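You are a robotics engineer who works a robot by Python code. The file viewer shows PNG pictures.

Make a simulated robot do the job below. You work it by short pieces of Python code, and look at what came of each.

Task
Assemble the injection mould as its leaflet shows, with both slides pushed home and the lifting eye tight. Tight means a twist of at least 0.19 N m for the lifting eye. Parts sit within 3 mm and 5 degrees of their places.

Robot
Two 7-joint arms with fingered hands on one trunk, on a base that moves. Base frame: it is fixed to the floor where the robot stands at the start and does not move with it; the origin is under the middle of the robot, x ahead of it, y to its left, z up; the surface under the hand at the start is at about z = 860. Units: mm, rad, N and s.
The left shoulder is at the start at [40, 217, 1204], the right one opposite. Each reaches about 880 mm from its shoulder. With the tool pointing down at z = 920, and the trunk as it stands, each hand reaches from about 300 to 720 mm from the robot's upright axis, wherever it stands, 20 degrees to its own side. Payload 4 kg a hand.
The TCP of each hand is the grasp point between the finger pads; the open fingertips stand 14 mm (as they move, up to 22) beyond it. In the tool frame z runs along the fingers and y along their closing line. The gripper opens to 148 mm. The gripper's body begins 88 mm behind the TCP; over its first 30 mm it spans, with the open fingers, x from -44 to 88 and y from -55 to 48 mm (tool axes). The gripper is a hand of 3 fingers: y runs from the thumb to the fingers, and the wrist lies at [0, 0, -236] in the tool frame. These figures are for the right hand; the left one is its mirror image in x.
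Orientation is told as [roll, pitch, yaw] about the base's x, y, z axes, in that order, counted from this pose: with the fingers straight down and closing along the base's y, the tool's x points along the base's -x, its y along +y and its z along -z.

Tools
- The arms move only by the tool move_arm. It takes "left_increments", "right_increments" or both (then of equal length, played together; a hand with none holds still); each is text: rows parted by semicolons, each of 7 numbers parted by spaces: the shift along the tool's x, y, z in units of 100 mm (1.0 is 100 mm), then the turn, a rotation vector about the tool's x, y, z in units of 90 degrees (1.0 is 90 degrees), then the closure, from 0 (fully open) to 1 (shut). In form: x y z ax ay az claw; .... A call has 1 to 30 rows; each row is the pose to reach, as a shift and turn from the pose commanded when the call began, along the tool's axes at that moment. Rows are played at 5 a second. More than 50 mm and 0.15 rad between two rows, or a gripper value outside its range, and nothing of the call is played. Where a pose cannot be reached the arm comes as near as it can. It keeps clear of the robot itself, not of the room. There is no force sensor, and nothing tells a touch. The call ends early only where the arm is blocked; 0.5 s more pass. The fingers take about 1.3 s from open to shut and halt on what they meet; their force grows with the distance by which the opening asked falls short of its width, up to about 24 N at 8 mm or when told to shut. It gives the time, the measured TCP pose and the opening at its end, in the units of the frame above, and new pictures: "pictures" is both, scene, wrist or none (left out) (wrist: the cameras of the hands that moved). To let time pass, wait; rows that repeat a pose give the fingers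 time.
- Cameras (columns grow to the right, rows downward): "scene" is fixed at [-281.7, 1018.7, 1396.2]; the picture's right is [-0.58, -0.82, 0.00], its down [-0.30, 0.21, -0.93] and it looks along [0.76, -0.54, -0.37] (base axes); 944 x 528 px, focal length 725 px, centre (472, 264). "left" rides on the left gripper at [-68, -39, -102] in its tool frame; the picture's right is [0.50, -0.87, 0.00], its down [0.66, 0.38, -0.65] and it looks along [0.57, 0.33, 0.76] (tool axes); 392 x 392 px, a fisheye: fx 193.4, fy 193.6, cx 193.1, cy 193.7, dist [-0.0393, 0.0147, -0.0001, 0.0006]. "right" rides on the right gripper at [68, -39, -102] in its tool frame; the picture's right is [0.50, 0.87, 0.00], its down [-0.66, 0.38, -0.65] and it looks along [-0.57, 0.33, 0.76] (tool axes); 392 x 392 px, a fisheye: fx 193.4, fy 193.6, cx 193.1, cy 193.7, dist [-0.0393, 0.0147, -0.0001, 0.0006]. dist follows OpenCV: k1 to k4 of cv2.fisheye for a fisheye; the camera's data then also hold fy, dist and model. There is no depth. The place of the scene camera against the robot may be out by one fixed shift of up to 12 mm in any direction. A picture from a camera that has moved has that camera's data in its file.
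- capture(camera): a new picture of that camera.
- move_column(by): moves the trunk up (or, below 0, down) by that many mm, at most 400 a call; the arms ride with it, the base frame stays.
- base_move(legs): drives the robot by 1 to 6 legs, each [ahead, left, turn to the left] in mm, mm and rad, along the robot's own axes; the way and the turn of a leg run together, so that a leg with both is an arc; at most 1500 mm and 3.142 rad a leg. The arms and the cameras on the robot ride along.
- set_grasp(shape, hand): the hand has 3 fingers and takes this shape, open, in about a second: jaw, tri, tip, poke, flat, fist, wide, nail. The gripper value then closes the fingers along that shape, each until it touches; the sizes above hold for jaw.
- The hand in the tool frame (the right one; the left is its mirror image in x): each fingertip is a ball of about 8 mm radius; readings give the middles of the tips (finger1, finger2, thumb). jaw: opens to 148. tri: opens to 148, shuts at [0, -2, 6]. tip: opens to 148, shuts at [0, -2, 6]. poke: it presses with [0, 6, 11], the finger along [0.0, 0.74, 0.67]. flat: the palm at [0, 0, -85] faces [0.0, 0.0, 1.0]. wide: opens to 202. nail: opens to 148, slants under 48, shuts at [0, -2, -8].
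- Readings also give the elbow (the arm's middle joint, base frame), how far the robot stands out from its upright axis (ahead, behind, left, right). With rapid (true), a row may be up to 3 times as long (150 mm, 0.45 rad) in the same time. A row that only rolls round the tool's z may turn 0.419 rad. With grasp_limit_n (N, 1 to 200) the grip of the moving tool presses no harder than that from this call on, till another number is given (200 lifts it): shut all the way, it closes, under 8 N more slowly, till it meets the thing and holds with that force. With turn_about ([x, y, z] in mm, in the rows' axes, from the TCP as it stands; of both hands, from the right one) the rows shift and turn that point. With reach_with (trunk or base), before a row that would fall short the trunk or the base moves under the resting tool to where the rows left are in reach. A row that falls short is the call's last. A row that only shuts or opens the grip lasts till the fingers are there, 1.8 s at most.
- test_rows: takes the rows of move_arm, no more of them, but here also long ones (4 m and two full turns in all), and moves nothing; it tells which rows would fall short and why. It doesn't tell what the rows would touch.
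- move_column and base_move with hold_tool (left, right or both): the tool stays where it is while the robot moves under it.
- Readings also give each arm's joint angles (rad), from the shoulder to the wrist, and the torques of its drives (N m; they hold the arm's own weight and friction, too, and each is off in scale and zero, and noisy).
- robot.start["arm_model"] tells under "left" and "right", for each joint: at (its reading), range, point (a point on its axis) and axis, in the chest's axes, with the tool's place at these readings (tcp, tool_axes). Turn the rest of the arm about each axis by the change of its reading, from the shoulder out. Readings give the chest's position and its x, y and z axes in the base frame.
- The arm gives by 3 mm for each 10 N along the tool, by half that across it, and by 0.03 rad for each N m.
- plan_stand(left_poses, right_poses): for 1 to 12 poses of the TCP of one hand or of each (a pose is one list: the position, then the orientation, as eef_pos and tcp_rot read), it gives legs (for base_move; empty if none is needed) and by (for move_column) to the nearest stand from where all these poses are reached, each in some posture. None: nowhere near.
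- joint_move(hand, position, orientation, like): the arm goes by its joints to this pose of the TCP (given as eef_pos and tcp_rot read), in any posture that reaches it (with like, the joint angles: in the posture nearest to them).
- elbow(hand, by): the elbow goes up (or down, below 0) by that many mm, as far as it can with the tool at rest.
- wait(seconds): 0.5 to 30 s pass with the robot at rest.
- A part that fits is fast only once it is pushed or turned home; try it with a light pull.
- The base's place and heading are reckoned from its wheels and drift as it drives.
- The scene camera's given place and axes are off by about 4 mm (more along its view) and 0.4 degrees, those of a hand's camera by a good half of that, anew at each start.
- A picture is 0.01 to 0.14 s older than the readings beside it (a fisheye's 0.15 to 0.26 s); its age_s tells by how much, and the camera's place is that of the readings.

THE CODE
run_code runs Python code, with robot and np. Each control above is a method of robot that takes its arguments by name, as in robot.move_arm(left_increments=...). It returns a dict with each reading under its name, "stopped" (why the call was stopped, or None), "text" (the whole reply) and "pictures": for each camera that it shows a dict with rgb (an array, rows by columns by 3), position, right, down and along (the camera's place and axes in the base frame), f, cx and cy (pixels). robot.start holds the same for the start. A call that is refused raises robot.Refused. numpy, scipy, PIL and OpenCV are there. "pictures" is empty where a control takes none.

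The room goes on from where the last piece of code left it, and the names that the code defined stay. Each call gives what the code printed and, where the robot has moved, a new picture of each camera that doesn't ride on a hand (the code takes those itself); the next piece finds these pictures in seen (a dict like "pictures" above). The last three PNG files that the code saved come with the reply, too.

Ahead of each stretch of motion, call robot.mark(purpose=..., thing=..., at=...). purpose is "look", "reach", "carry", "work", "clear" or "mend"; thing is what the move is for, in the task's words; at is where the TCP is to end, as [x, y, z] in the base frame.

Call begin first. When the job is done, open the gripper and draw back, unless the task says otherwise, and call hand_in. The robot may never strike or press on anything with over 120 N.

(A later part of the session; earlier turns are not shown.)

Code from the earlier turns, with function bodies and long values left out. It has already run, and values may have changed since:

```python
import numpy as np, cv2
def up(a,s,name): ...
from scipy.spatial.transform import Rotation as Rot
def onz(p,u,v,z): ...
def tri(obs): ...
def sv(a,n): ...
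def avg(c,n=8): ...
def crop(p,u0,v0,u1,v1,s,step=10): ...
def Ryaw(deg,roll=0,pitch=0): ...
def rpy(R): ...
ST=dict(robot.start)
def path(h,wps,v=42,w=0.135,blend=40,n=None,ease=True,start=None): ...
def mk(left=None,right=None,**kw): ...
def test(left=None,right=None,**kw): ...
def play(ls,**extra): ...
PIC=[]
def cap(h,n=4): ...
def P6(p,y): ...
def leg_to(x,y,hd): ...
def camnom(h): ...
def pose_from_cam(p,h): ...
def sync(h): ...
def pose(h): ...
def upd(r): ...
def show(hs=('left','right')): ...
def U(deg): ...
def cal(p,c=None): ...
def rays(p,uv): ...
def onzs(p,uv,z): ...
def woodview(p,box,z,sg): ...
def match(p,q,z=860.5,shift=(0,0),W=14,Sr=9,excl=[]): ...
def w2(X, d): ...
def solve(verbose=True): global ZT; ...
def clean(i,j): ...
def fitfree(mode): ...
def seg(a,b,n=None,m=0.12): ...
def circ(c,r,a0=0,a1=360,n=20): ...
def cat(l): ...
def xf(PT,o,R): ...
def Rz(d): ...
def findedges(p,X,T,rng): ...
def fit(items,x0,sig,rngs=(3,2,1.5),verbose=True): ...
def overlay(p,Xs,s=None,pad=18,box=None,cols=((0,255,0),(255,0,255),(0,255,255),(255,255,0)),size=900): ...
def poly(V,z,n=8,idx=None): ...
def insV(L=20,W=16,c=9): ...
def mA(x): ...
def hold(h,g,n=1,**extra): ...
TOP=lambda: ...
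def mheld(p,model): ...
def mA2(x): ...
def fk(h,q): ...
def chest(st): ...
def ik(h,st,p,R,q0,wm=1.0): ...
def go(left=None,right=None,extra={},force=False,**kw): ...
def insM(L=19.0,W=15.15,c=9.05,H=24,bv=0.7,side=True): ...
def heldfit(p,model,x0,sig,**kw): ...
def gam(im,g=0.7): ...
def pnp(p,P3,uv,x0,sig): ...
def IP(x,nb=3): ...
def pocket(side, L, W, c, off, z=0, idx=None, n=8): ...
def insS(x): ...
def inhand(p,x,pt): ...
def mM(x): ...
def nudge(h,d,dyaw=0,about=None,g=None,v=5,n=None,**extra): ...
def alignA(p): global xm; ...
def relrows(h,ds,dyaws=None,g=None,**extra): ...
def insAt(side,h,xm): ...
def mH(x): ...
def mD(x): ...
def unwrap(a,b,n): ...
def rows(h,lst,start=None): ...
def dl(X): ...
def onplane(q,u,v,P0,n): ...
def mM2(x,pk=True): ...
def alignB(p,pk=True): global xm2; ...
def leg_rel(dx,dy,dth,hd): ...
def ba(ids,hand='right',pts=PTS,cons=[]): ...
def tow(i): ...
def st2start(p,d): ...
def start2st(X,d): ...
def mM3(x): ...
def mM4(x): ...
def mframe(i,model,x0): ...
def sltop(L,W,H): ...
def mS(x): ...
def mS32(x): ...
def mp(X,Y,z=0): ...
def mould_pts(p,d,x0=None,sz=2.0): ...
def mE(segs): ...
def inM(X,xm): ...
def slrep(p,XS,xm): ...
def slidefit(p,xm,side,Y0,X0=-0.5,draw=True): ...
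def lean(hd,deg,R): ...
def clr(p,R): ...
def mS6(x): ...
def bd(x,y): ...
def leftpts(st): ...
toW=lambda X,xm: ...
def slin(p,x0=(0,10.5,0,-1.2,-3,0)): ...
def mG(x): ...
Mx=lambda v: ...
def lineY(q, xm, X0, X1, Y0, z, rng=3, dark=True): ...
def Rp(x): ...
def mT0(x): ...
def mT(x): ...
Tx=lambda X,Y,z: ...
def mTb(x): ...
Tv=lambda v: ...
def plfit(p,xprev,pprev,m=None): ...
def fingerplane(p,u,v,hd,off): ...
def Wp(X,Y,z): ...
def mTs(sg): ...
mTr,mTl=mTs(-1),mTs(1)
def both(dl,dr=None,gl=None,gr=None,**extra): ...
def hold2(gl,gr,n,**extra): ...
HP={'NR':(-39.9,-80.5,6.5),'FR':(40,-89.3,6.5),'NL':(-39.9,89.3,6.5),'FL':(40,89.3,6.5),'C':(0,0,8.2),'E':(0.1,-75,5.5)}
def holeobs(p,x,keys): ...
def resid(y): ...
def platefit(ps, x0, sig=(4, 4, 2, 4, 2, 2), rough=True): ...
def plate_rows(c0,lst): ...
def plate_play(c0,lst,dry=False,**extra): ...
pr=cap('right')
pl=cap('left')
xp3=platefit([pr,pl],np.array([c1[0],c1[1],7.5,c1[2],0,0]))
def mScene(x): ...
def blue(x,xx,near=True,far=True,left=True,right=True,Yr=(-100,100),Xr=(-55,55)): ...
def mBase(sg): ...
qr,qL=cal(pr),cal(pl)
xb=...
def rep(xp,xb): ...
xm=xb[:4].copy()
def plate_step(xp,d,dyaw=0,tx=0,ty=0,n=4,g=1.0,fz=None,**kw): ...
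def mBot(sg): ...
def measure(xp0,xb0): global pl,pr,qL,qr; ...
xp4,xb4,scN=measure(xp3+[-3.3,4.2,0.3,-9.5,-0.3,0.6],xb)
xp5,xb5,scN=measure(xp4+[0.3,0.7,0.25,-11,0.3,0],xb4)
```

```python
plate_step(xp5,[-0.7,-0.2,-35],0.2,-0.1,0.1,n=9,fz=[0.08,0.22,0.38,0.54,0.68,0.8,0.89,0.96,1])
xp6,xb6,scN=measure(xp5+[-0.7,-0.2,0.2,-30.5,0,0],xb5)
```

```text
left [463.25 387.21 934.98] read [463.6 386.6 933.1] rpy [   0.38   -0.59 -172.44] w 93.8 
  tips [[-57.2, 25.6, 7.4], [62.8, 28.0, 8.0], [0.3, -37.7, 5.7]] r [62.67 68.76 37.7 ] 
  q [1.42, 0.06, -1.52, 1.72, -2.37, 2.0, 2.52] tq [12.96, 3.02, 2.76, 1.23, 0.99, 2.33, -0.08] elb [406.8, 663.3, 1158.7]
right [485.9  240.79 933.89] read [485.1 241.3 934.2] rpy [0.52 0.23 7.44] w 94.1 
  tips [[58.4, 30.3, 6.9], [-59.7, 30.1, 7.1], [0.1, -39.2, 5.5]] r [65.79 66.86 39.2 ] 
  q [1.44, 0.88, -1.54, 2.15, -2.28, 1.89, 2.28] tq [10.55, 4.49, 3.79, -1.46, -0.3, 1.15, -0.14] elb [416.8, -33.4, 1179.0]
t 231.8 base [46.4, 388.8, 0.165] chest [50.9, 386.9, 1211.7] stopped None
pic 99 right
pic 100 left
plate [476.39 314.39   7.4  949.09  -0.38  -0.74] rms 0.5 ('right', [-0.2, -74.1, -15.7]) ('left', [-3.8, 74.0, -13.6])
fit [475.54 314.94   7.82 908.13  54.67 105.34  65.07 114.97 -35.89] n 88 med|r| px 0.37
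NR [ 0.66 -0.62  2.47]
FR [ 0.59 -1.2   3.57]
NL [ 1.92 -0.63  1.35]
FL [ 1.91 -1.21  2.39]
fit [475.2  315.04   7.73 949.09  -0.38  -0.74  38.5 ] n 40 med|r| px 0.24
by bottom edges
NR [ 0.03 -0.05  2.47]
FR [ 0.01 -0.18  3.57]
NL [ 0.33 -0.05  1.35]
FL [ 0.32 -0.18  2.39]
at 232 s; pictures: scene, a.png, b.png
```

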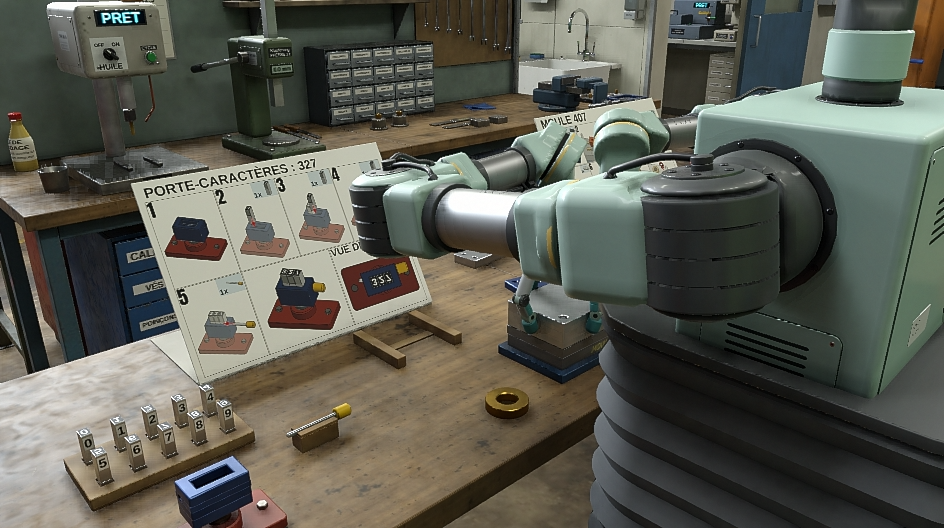

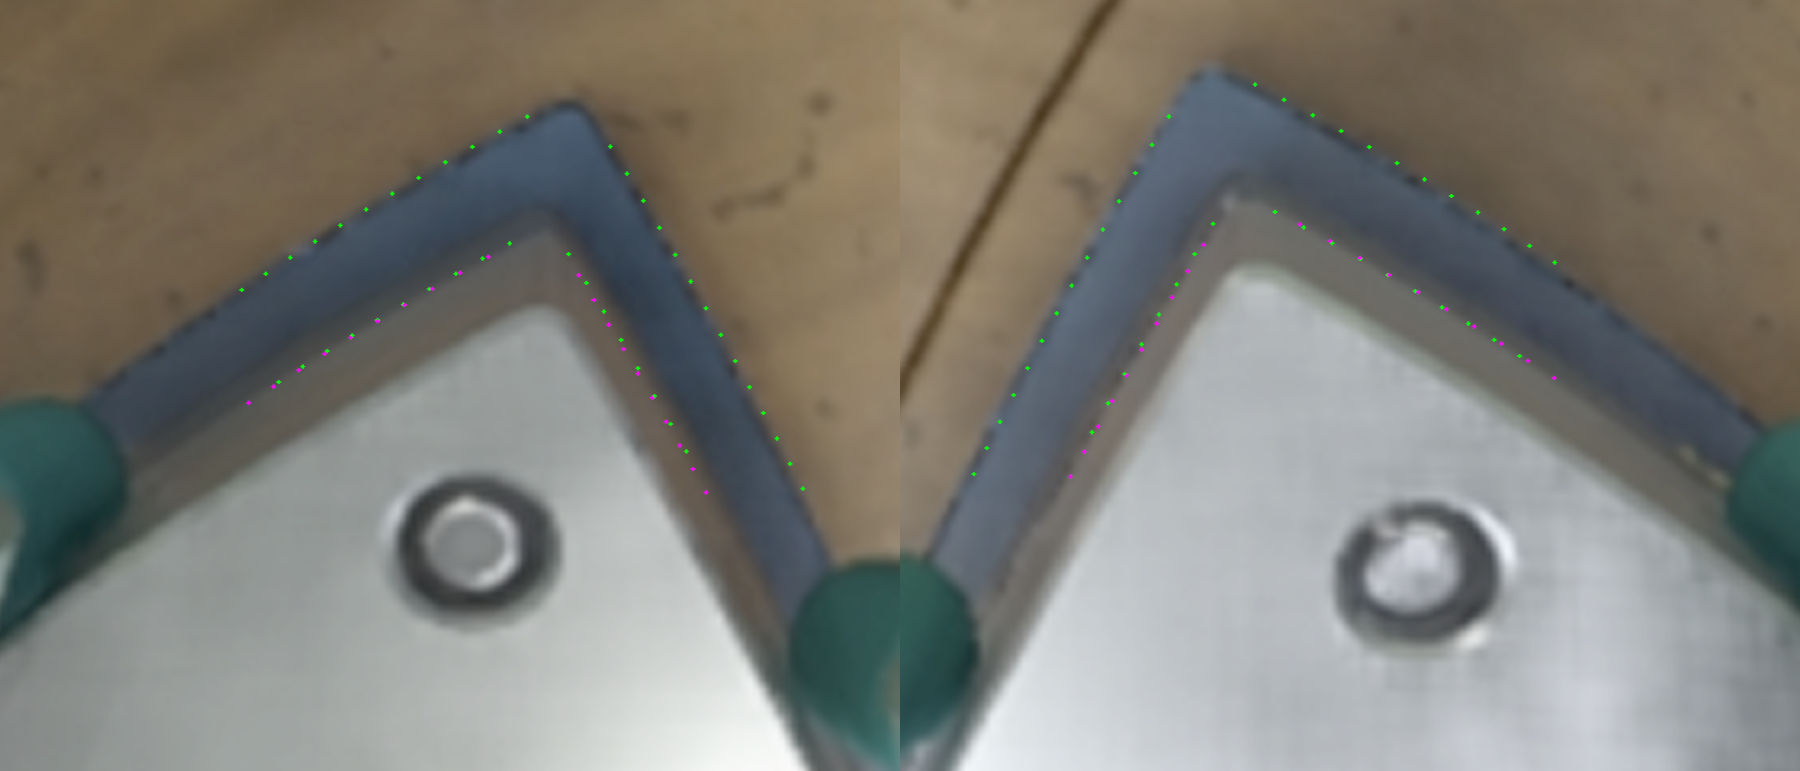

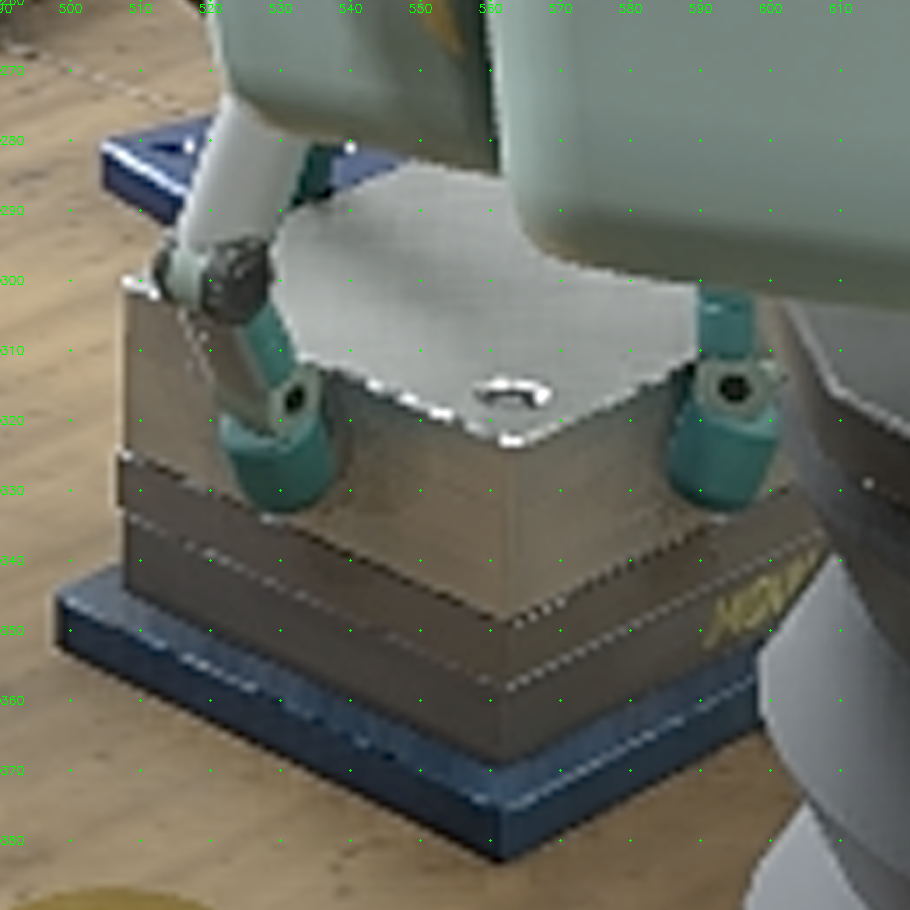

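```python
xm=np.array([475.6,314.5,7.5,908.0]); ZP=949.0
q94=cal(PIC[94]); mR=lambda x:cat([circ([x[0],x[1],x[2]],x[3],n=30),circ([x[0],x[1],x[2]],x[4],n=20)])
xrg=fit([(q94,mR)],[397.2,516,875,28,14],[4,4,0,1,1],rngs=(5,4,3,2,1.5))
robot.mark(purpose='clear',thing='top plate',at=Wp(0,-80,85).tolist())
hold2(0.0,0.26,1)
PL_,RL_=pose('left'); PR_,RR_=pose('right')
BU=np.array([478.9,28.5,903]); RG=np.array([xrg[0],xrg[1],875.])
wl=[(PL_+Mx([0,3,58]),RL_,0.0,24),(np.array([RG[0]+8,RG[1]-25,985]),Ryaw(155),0.3),(RG+[0,0,62],Ryaw(150),0.42,28)]
wr=[(PR_+Mx([0,-3,58]),RR_,0.26,24),(BU+[0,40,95],Ryaw(28),0.62),(BU+[0,0,62],Ryaw(30),0.72,28)]
robot.mark(purpose='reach',thing='sprue bush and locating ring',at=BU.tolist())
go(left=wl,right=wr,blend=22)
pr=cap('right'); pl=cap('left'); qr,qL=cal(pr),cal(pl)
up(gam(np.hstack([pl['rgb'],pr['rgb']])),2.3,'a.png')
```

```text
fit [397.17 518.   875.    28.5   14.71] n 50 med|r| px 0.16
left [460.9  392.22 930.04] read [462.6 393.1 929.5] rpy [  -0.19   -0.98 -172.28] w 147.4 
  tips [[-72.0, 41.9, 6.3], [70.3, 41.8, 4.7], [0.7, -81.7, 6.2]] r [83.3  81.79 81.7 ] 
  q [1.41, 0.07, -1.52, 1.73, -2.37, 2.0, 2.52] tq [15.06, -0.67, 6.17, 0.89, 0.03, 0.2, 0.04] elb [406.0, 667.3, 1157.9]
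right [485.76 240.81 931.64] read [486.1 239.5 930.8] rpy [0.12 0.64 7.46] w 152.5 
  tips [[72.2, 41.1, 5.2], [-72.4, 42.2, 5.0], [0.1, -83.1, 4.4]] r [83.08 83.8  83.1 ] 
  q [1.44, 0.87, -1.54, 2.14, -2.28, 1.89, 2.27] tq [13.01, 0.99, 6.39, 0.05, -0.16, -0.01, 0.05] elb [417.3, -29.9, 1180.5]
t 234.9 base [46.4, 388.8, 0.165] chest [51.1, 387.4, 1211.6] stopped None
left [395.91 516.69 938.71] read [396.7 515.8 938.5] rpy [  0.27  -0.06 149.71] w 84.8 
  tips [[-42.5, 23.5, 6.5], [42.5, 23.7, 6.6], [-0.1, -50.4, 5.9]] r [48.56 48.66 50.4 ] 
  q [1.48, 0.45, -1.6, 2.18, -2.28, 1.89, 2.0] tq [14.32, 0.67, 5.84, 1.03, -0.21, -0.01, 0.08] elb [361.6, 800.4, 1181.3]
right [478.71  26.08 964.77] read [479.2  26.7 965.8] rpy [-0.06  0.07 30.28] w 58.1 
  tips [[29.1, 17.4, 5.2], [-28.8, 17.6, 5.0], [0.2, -38.5, 5.3]] r [33.91 33.75 38.5 ] 
  q [1.58, 1.42, -1.61, 2.08, -2.19, 1.87, 1.27] tq [7.5, 0.55, 6.69, -0.55, -0.17, 0.01, 0.05] elb [262.8, -156.0, 1212.9]
t 237.8 base [46.4, 388.8, 0.165] chest [50.4, 388.4, 1212.1] stopped None
pic 101 right
pic 102 left
at 238 s; pictures: scene, a.png
```

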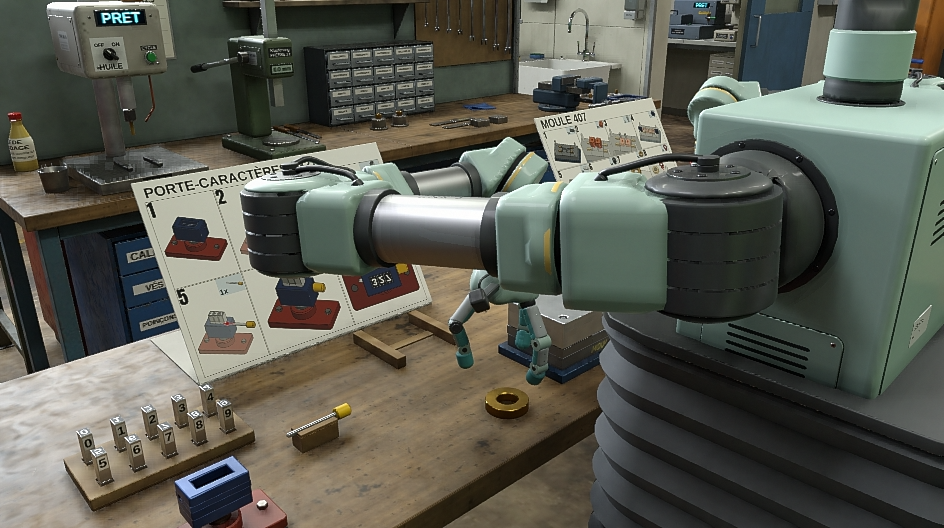

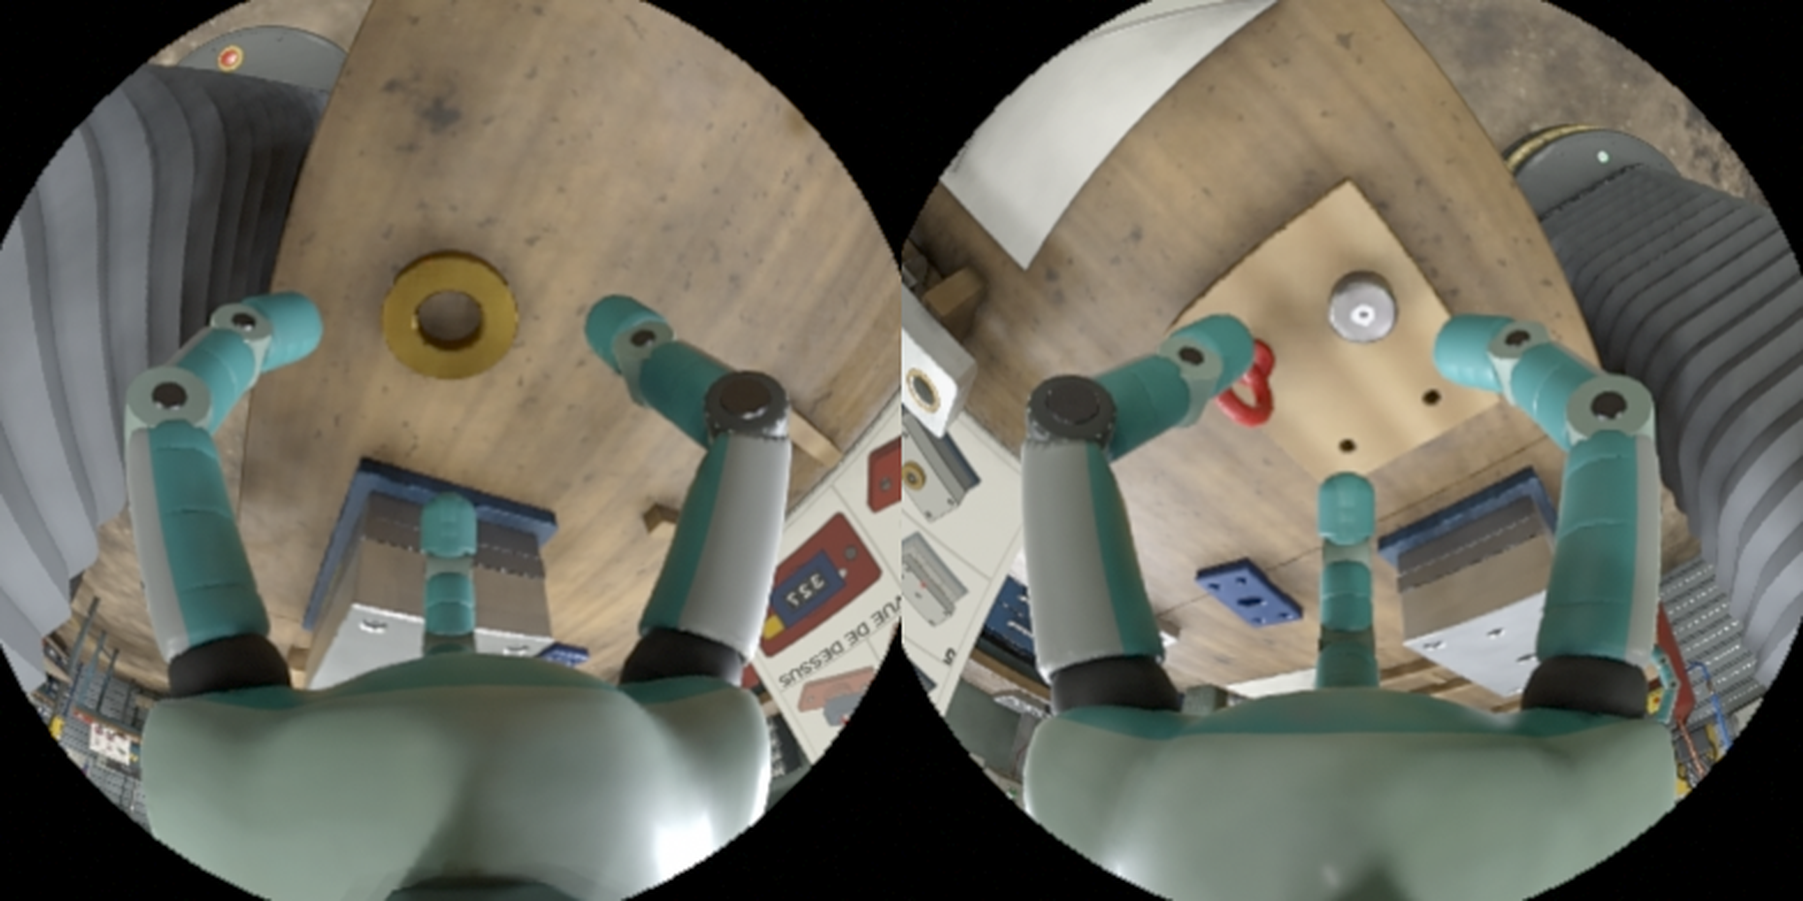

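```python
mC=lambda x:circ([x[0],x[1],x[2]],x[3],n=30)
c=onz(qr,(1363-902)/2.3-.3,314/2.3-.3,903); print(c)
xbu=fit([(qr,mC)],[c[0],c[1],903,14],[2,2,0,1],rngs=(2,1.5))
xrg=fit([(qL,mR)],[397.2,518,875,28.5,14.7],[4,4,0,1,1],rngs=(5,4,3,2,1.5))
xrg2=fit([(qL,mR),(q94,mR)],xrg,[4,4,3,1,1],rngs=(3,2,1.5))
a=overlay(qr,[mC(xbu)[0],circ([xbu[0],xbu[1],887.5],xbu[3],n=30)[0]],box=(125,100,235,210),size=800); b=overlay(qL,[mR(xrg)[0],circ([xrg[0],xrg[1],860.5],xrg[3],n=30)[0]],box=(150,95,240,185),size=800)
sv(gam(np.hstack([b[:799,:799],a[:799,:799]])),'a.png')
```

```text
[469.16  25.33 903.  ]
fit [469.09  24.58 903.    12.89] n 30 med|r| px 0.16
fit [396.32 518.88 875.    28.65  14.32] n 50 med|r| px 0.25
fit [396.9  518.51 873.67  28.8   14.61] n 100 med|r| px 0.28
at 238 s; pictures: a.png
```

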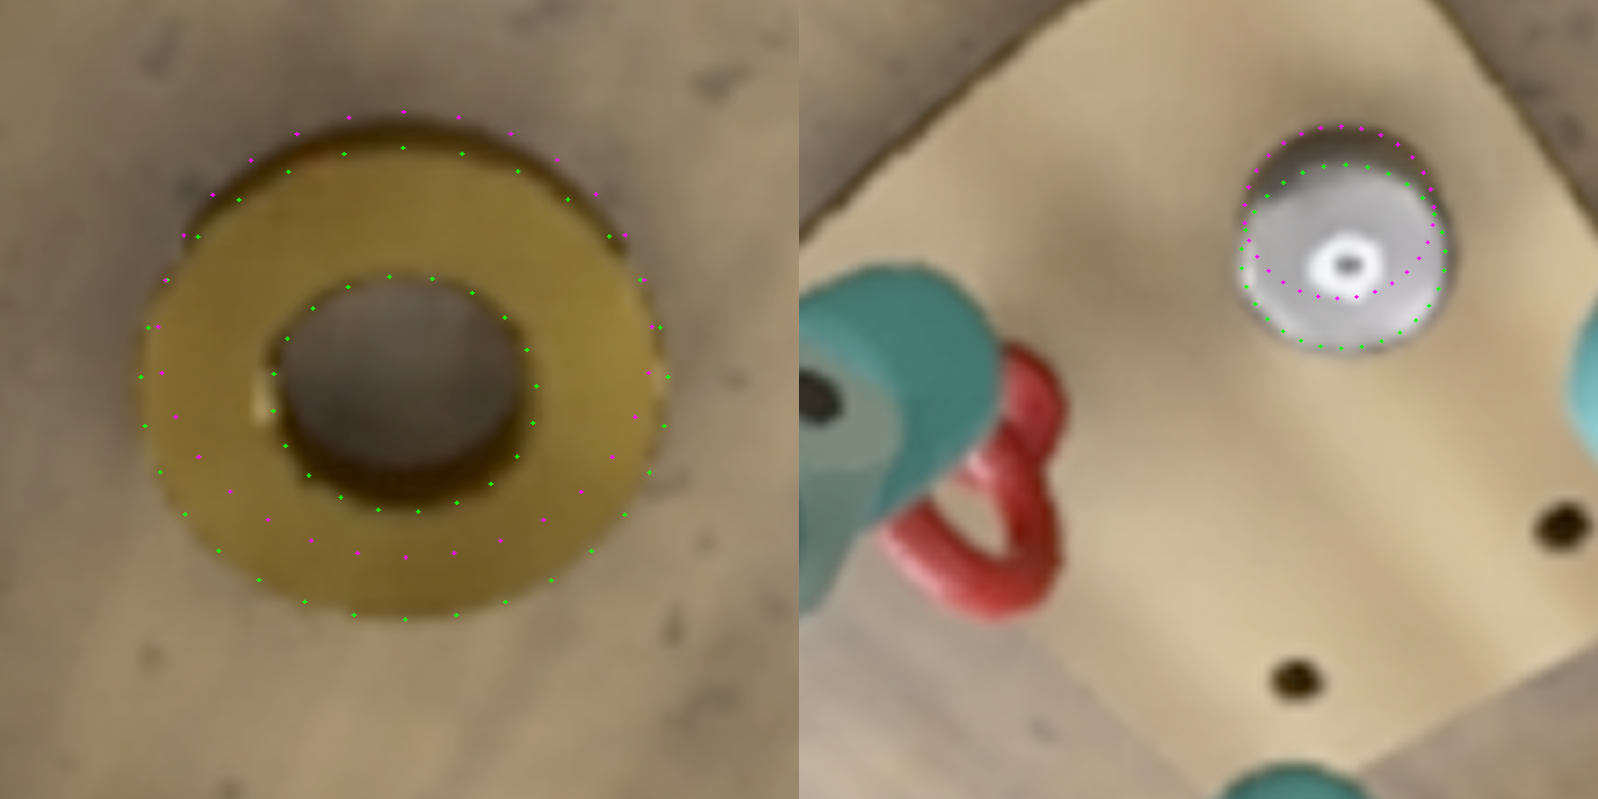

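```python
q95=cal(PIC[93])
print(tri([(qr,(1347-902)/2.3-.3,445/2.3-.3),(q95,(1070-900)/900*392,200/900*392)]),tri([(qr,(1431-902)/2.3-.3,397/2.3-.3),(q95,(1105-900)/900*392,100/900*392)]))
BU=np.array([469.1,24.7,903]); RG=np.array([396.6,518.7,873.6])
wl=[(RG+[0,0,28],Ryaw(150),0.48,22),(RG+[0,0,3.6],Ryaw(150),0.5,10)]
wr=[(BU+[0,0,28],Ryaw(30),0.74,22),(BU+[0,0,2],Ryaw(30),0.76,10)]
go(left=wl,right=wr,blend=10)
pr=cap('right'); pl=cap('left'); qr,qL=cal(pr),cal(pl)
xbu=fit([(qr,mC)],xbu,[2,2,1,0.3],rngs=(3,2,1.5)); xrg=fit([(qL,mR)],xrg2,[2,2,1,0.2,0.2],rngs=(4,3,2,1.5))
print(pr['tcp0'],pl['tcp0'])
a=overlay(qr,[mC(xbu)[0]],box=(100,100,290,260),size=900); b=overlay(qL,[mR(xrg)[0]],box=(100,100,290,260),size=900)
sv(gam(np.hstack([b,a])),'a.png'); scN=avg('scene',6); sv(gam(crop(scN,450,340,570,430,7,10)),'b.png')
```

```text
(array([515.68,  93.8 , 887.5 ]), [array([-0.3,  0.2]), array([ 0.2, -0.3])]) (array([463.8 ,  87.17, 887.53]), [array([-0.2,  0.1]), array([ 0.1, -0.2])])
left [399.13 519.6  874.97] read [400.2 519.1 875.8] rpy [ -0.25   0.29 150.31] w 74.2 
  tips [[-39.3, 22.3, 6.2], [39.6, 22.8, 6.1], [0.2, -46.5, 6.1]] r [45.19 45.69 46.5 ] 
  q [1.36, 0.45, -1.69, 2.13, -2.42, 1.81, 2.02] tq [14.03, -0.25, 5.79, 1.31, -0.22, 0.03, 0.09] elb [355.3, 795.5, 1144.3]
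right [469.19  26.79 904.66] read [470.7  25.3 905.9] rpy [-0.3  -0.05 30.22] w 47.6 
  tips [[27.9, 16.3, 5.8], [-28.1, 16.1, 5.9], [-0.5, -32.4, 5.8]] r [32.31 32.39 32.4 ] 
  q [1.42, 1.42, -1.66, 2.08, -2.21, 1.64, 1.39] tq [6.32, 2.95, 5.58, -0.32, -0.07, 0.12, 0.05] elb [258.7, -155.8, 1203.4]
t 239.4 base [46.4, 388.8, 0.165] chest [49.1, 389.3, 1215.4] stopped None
pic 103 right
pic 104 left
fit [469.64  26.67 903.54  13.  ] n 29 med|r| px 0.13
fit [396.76 519.73 872.5   28.59  14.72] n 50 med|r| px 0.36
[469.19  26.79 904.66] [399.13 519.6  874.97]
at 239 s; pictures: scene, a.png, b.png
```

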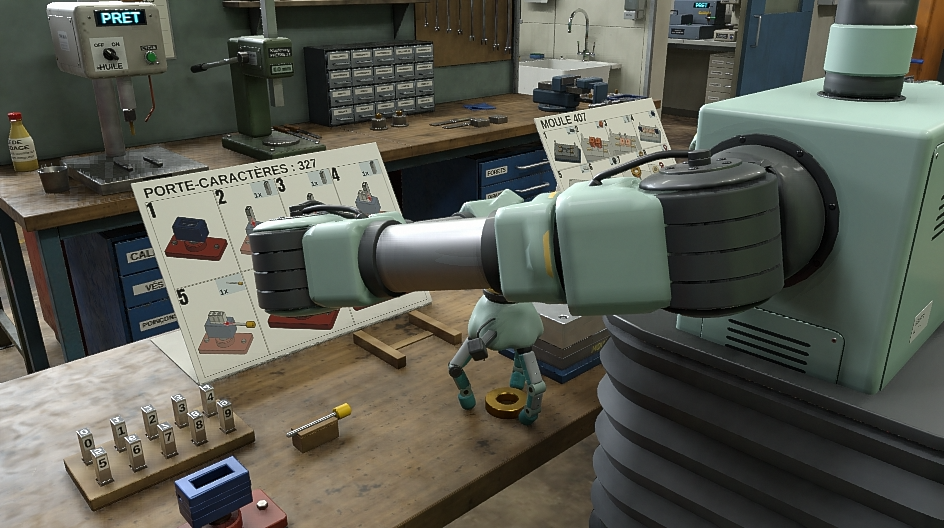

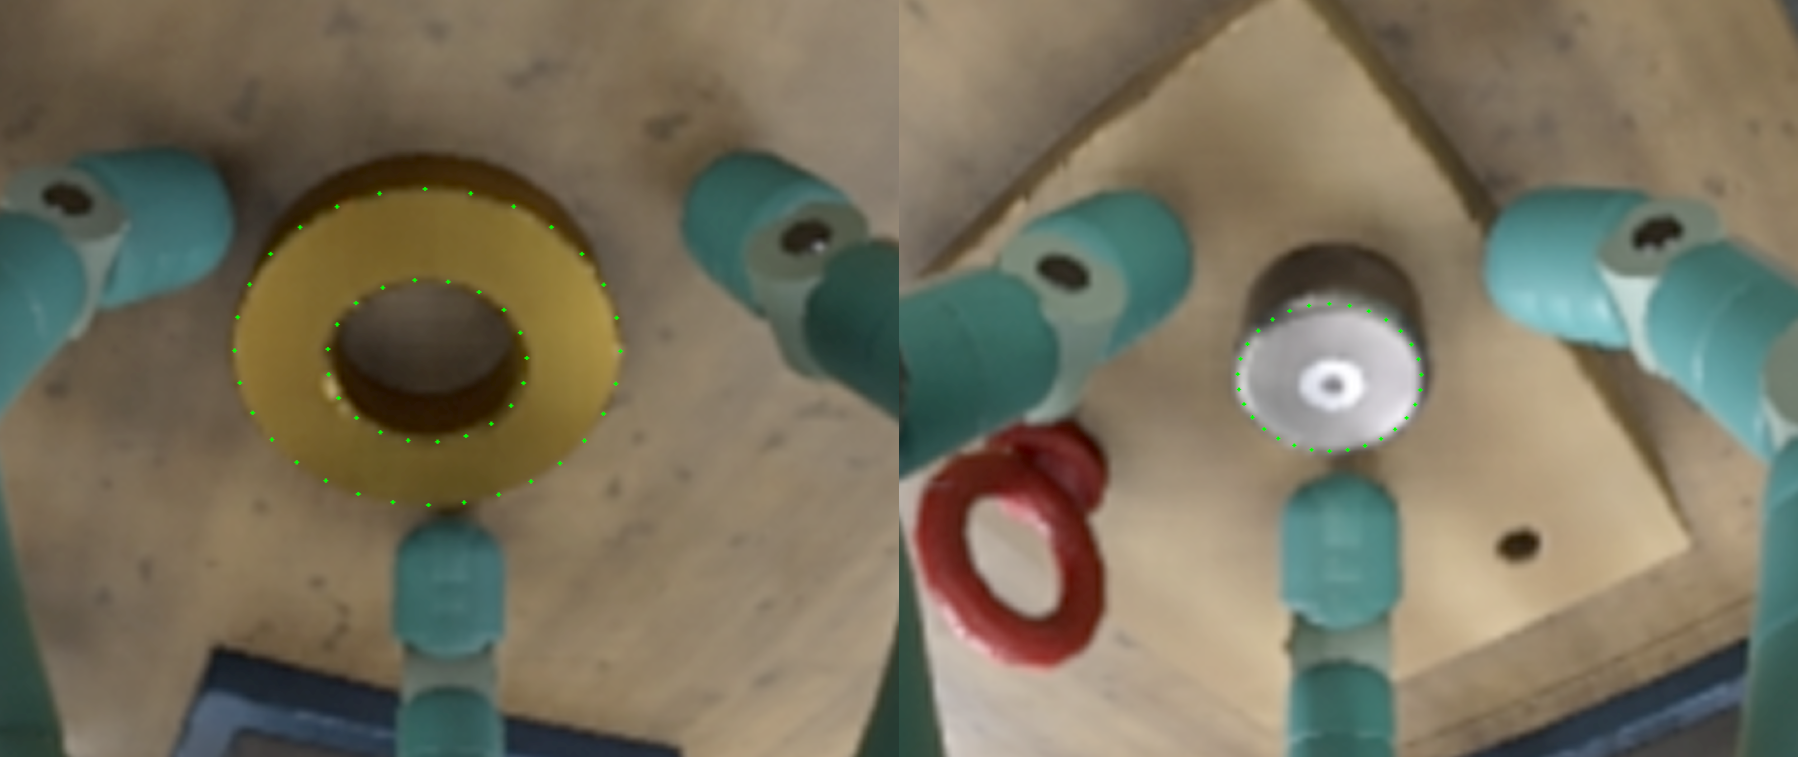

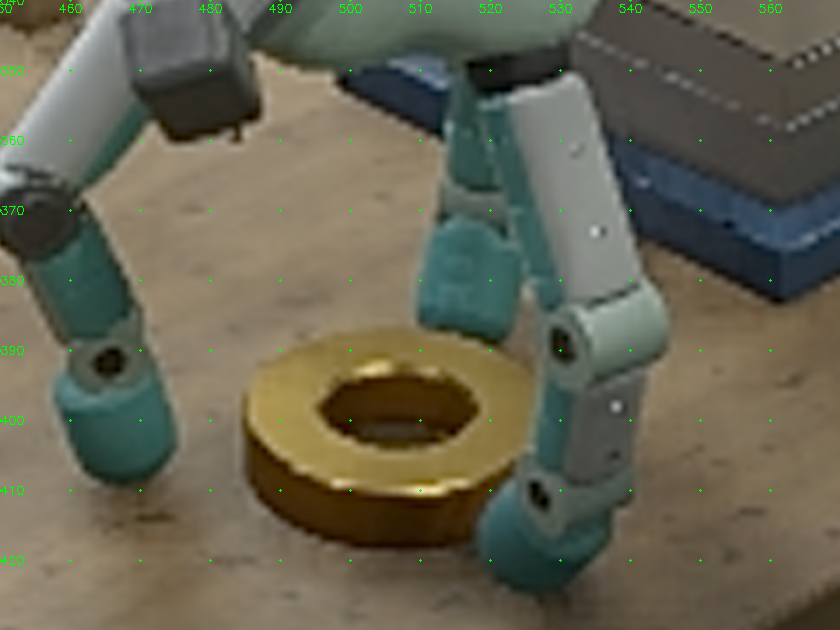

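```python
hold2(1,1,7,grasp_limit_n=15)
tl=np.array(ST['left_fingertips']); tr=np.array(ST['right_fingertips'])
pr=cap('right'); pl=cap('left'); qr,qL=cal(pr),cal(pl)
xbu=fit([(qr,mC)],xbu,[2,2,1,0.3],rngs=(3,2,1.5)); xrg=fit([(qL,mR)],[*pl['tcp0'][:2],*xrg[2:]],[2,2,1,0.2,0.2],rngs=(5,4,3,2,1.5))
print(xbu[:3]-pr['tcp0'],xrg[:3]-pl['tcp0'])
a=overlay(qr,[mC(xbu)[0]],box=(100,100,290,260),size=900); b=overlay(qL,[mR(xrg)[0]],box=(100,100,290,260),size=900)
sv(gam(np.hstack([b,a])),'a.png')
```

```text
left [399.26 519.21 874.53] read [400.4 518.9 875.3] rpy [ -0.24   0.25 150.31] w 50.3 
  tips [[-30.7, 18.0, 5.2], [28.7, 17.1, 5.6], [-0.9, -29.5, 5.0]] r [35.59 33.41 29.51] 
  q [1.36, 0.45, -1.69, 2.13, -2.42, 1.81, 2.02] tq [14.79, 0.33, 5.97, 1.75, -0.11, 0.13, 0.0] elb [355.5, 796.7, 1139.1]
right [470.49  24.31 904.05] read [470.8  23.9 905.4] rpy [-0.32 -0.14 29.75] w 25.8 
  tips [[17.4, 9.6, 4.3], [-15.9, 10.2, 5.1], [-0.2, -18.2, 5.8]] r [19.87 18.89 18.2 ] 
  q [1.42, 1.43, -1.66, 2.08, -2.21, 1.64, 1.4] tq [6.5, 2.15, 5.48, 0.55, 0.62, 0.36, 0.0] elb [261.4, -156.5, 1197.8]
t 242.2 base [46.4, 388.8, 0.165] chest [49.6, 388.8, 1215.4] stopped None
pic 105 right
pic 106 left
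fit [470.04  26.32 903.68  13.11] n 29 med|r| px 0.26
fit [397.6  519.66 872.88  28.8   14.49] n 49 med|r| px 0.52
[-0.45  2.02 -0.37] [-1.66  0.45 -1.65]
at 242 s; pictures: scene, a.png
```

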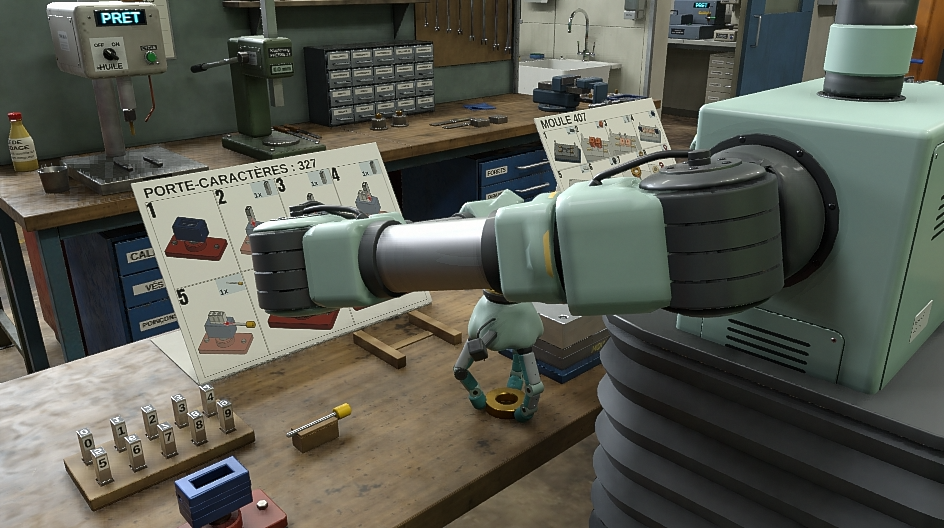

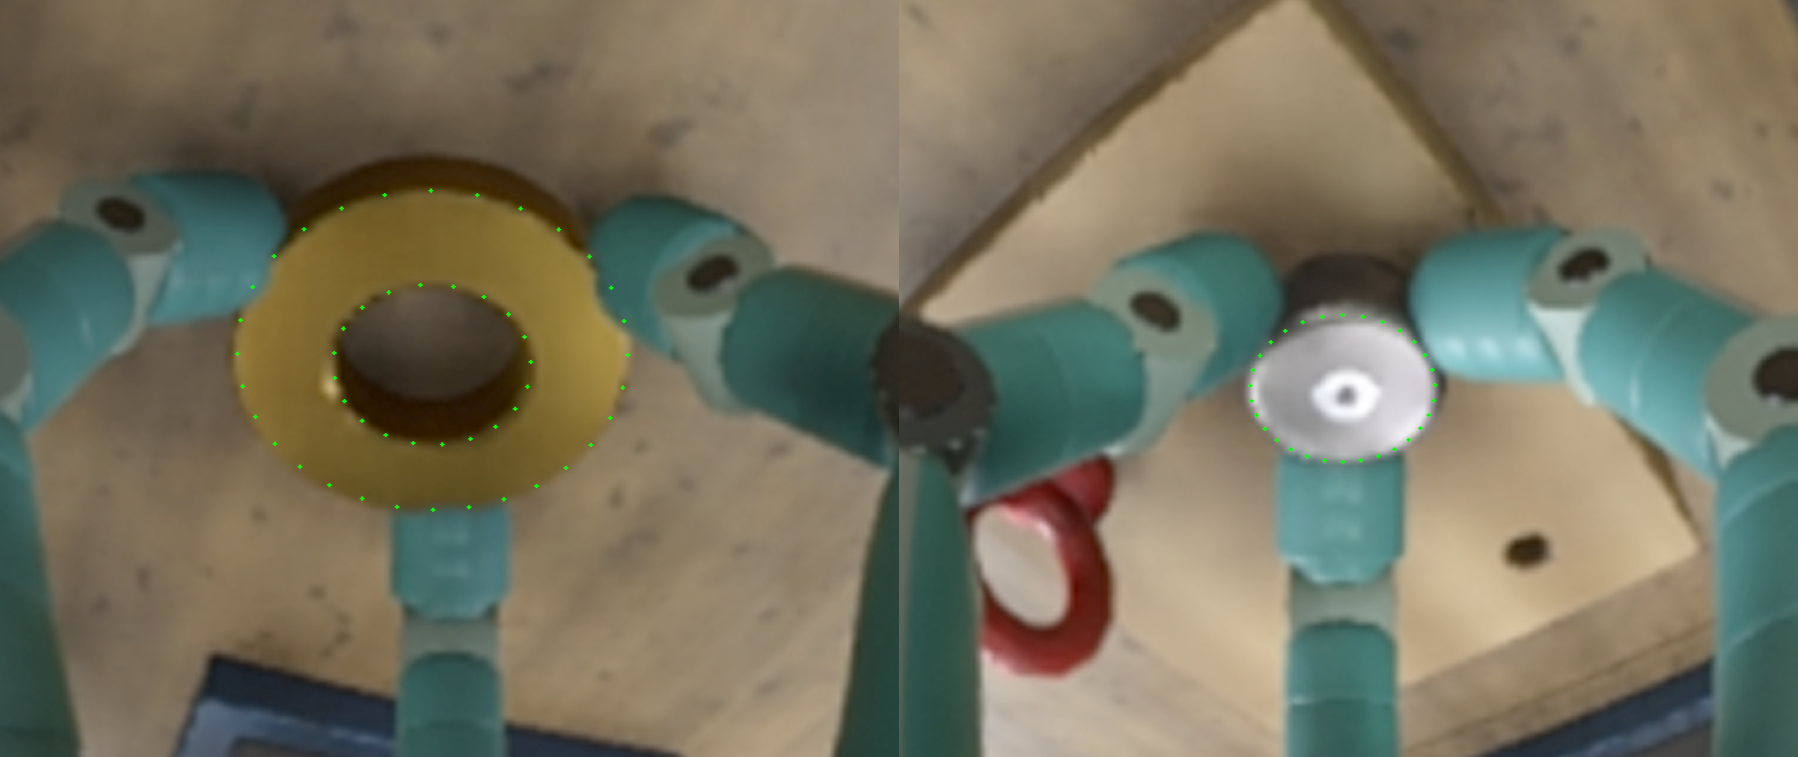

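```python
robot.mark(purpose='carry',thing='sprue bush',at=[475.6,314.5,966])
zs=[3,9,17,26,36,46]
both([[0,0,z] for z in zs],[[0.8*min(1,z/9),-1.6*min(1,z/9),z] for z in zs],gl=1.0,gr=1.0)
pr=cap('right'); pl=cap('left'); qr,qL=cal(pr),cal(pl)
xbu=fit([(qr,mC)],[*pr['tcp0'],13.1],[2,2,1,0.3],rngs=(5,4,3,2,1.5)); xrg=fit([(qL,mR)],[*(pl['tcp0']+[-1.7,0.5,-1.7]),*xrg[3:]],[2,2,1,0.2,0.2],rngs=(5,4,3,2,1.5))
print(xbu[:3]-pr['tcp0'],xrg[:3]-pl['tcp0'])
a=overlay(qr,[mC(xbu)[0],circ(xbu[:3]+[0,0,-15.5],13.8,n=24)[0],circ(xbu[:3]+[0,0,-40],7,n=16)[0]],box=(100,100,290,260),size=900); b=overlay(qL,[mR(xrg)[0]],box=(100,100,290,260),size=900)
sv(gam(np.hstack([b,a])),'a.png')
```

```text
left [399.92 520.59 922.03] read [400.5 520.1 923.4] rpy [ -0.29   0.28 150.19] w 50.3 
  tips [[-30.7, 18.0, 5.2], [27.9, 17.0, 6.0], [-0.9, -29.5, 5.0]] r [35.59 32.67 29.51] 
  q [1.44, 0.45, -1.63, 2.17, -2.34, 1.87, 2.01] tq [15.44, 0.54, 6.51, 1.01, -0.02, 0.18, 0.0] elb [361.1, 797.5, 1173.5]
right [470.76  23.73 951.02] read [471.   23.3 952.7] rpy [ 0.01 -0.01 29.79] w 25.7 
  tips [[17.4, 9.6, 4.3], [-16.9, 8.7, 5.0], [-0.2, -19.1, 6.5]] r [19.87 19.01 19.1 ] 
  q [1.51, 1.45, -1.6, 2.1, -2.19, 1.81, 1.31] tq [8.25, 1.56, 7.18, -0.55, -0.08, 0.15, -0.04] elb [254.6, -159.0, 1209.8]
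t 243.9 base [46.4, 388.8, 0.165] chest [49.5, 388.9, 1215.4] stopped None
pic 107 right
pic 108 left
fit [470.43  25.43 950.98  12.89] n 28 med|r| px 0.22
fit [398.01 520.69 920.55  28.96  14.23] n 48 med|r| px 0.35
[-0.33  1.71 -0.04] [-1.91  0.09 -1.48]
at 244 s; pictures: scene, a.png
```

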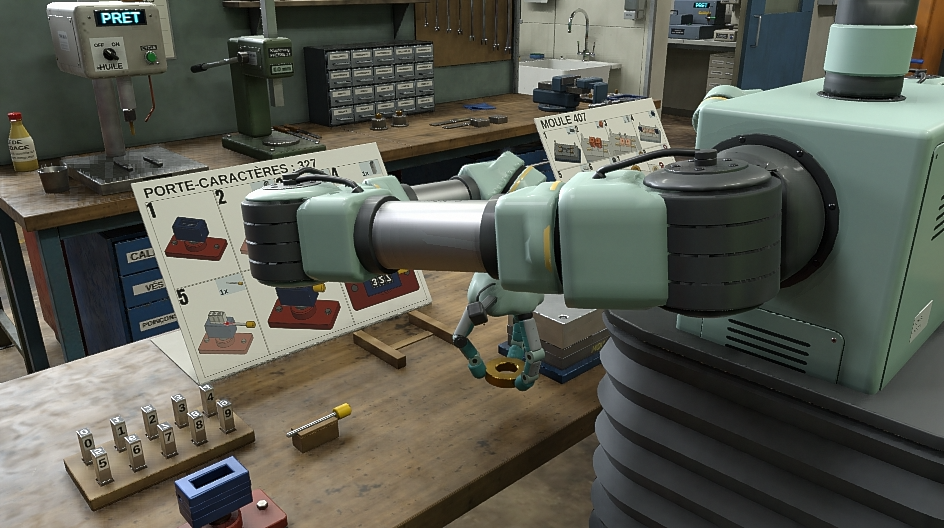

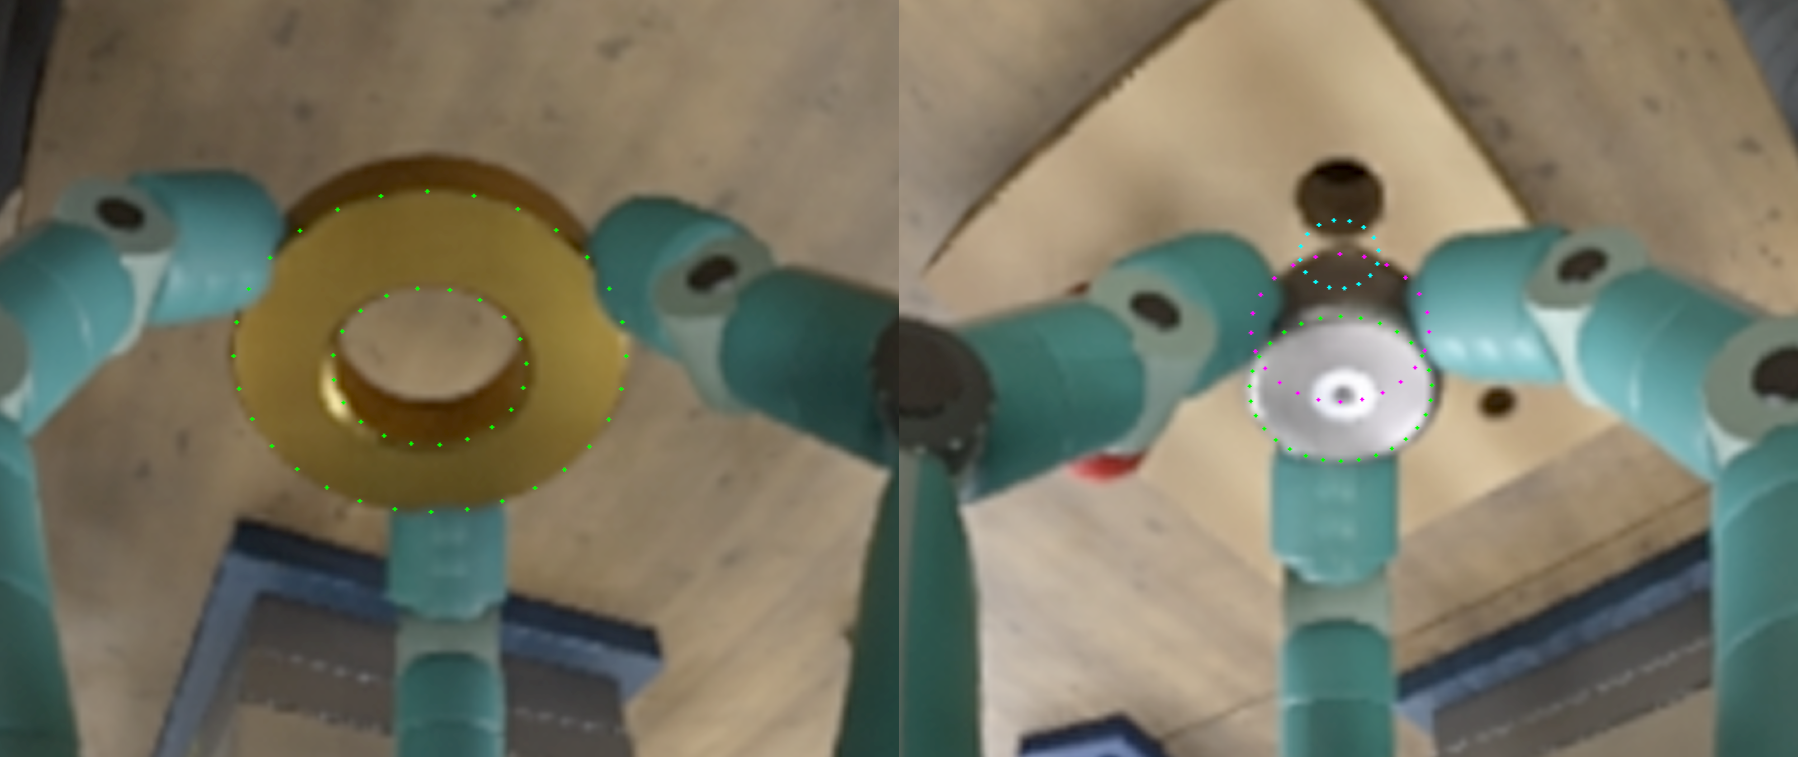

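```python
C0=np.array([475.8,314.5,ZP]); offb=xbu[:3]-pr['tcp0']; offb[2]=0
wr=[(np.array([472,110,1005]),Ryaw(30),1.0),(C0-offb+[0,-8,56],Ryaw(30),1.0),(C0-offb+[0,0,44],Ryaw(30),1.0,9)]
wl=[(np.array([408,505,990]),Ryaw(150),1.0)]
go(left=wl,right=wr,blend=45)
pr=cap('right'); qr=cal(pr)
xbu=fit([(qr,mC)],[*(pr['tcp0']+offb),13.0],[2,2,1,0.3],rngs=(4,3,2,1.5)); print(xbu[:3]-pr['tcp0'])
xp7=platefit([pr],np.array([476,314.5,7.5,949,0,0]),sig=(3,3,1,1.5,0.3,0.3)) if False else None
sv(gam(overlay(qr,[mC(xbu)[0],circ(C0,7.7,n=20)[0],mTr([476,314.5,7.5,949,0,0])[0]],box=(60,0,330,270),size=1000)),'a.png')
```

```text
left [408.15 504.94 991.04] read [407.6 505.6 990.6] rpy [  0.02  -0.15 149.84] w 50.3 
  tips [[-30.7, 18.0, 5.2], [28.8, 17.4, 5.4], [-0.9, -29.5, 5.0]] r [35.59 33.65 29.51] 
  q [1.58, 0.4, -1.51, 2.14, -2.19, 1.98, 1.96] tq [15.36, -0.6, 6.7, 0.41, -0.13, 0.14, 0.04] elb [370.3, 784.3, 1214.5]
right [475.68 313.45 992.61] read [475.7 314.4 992.4] rpy [-0.03  0.06 30.3 ] w 25.3 
  tips [[16.8, 9.5, 3.8], [-16.2, 8.0, 5.1], [-0.2, -19.1, 6.5]] r [19.3  18.07 19.1 ] 
  q [1.59, 0.67, -1.52, 2.13, -2.18, 1.98, 2.02] tq [15.34, 0.06, 6.98, -1.46, -0.05, 0.11, -0.05] elb [457.1, 33.3, 1218.3]
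t 246.7 base [46.4, 388.8, 0.165] chest [51.8, 391.1, 1209.7] stopped None
pic 109 right
fit [475.42 314.55 992.46  12.96] n 27 med|r| px 0.13
[-0.27  1.1  -0.15]
at 247 s; pictures: scene, a.png
```

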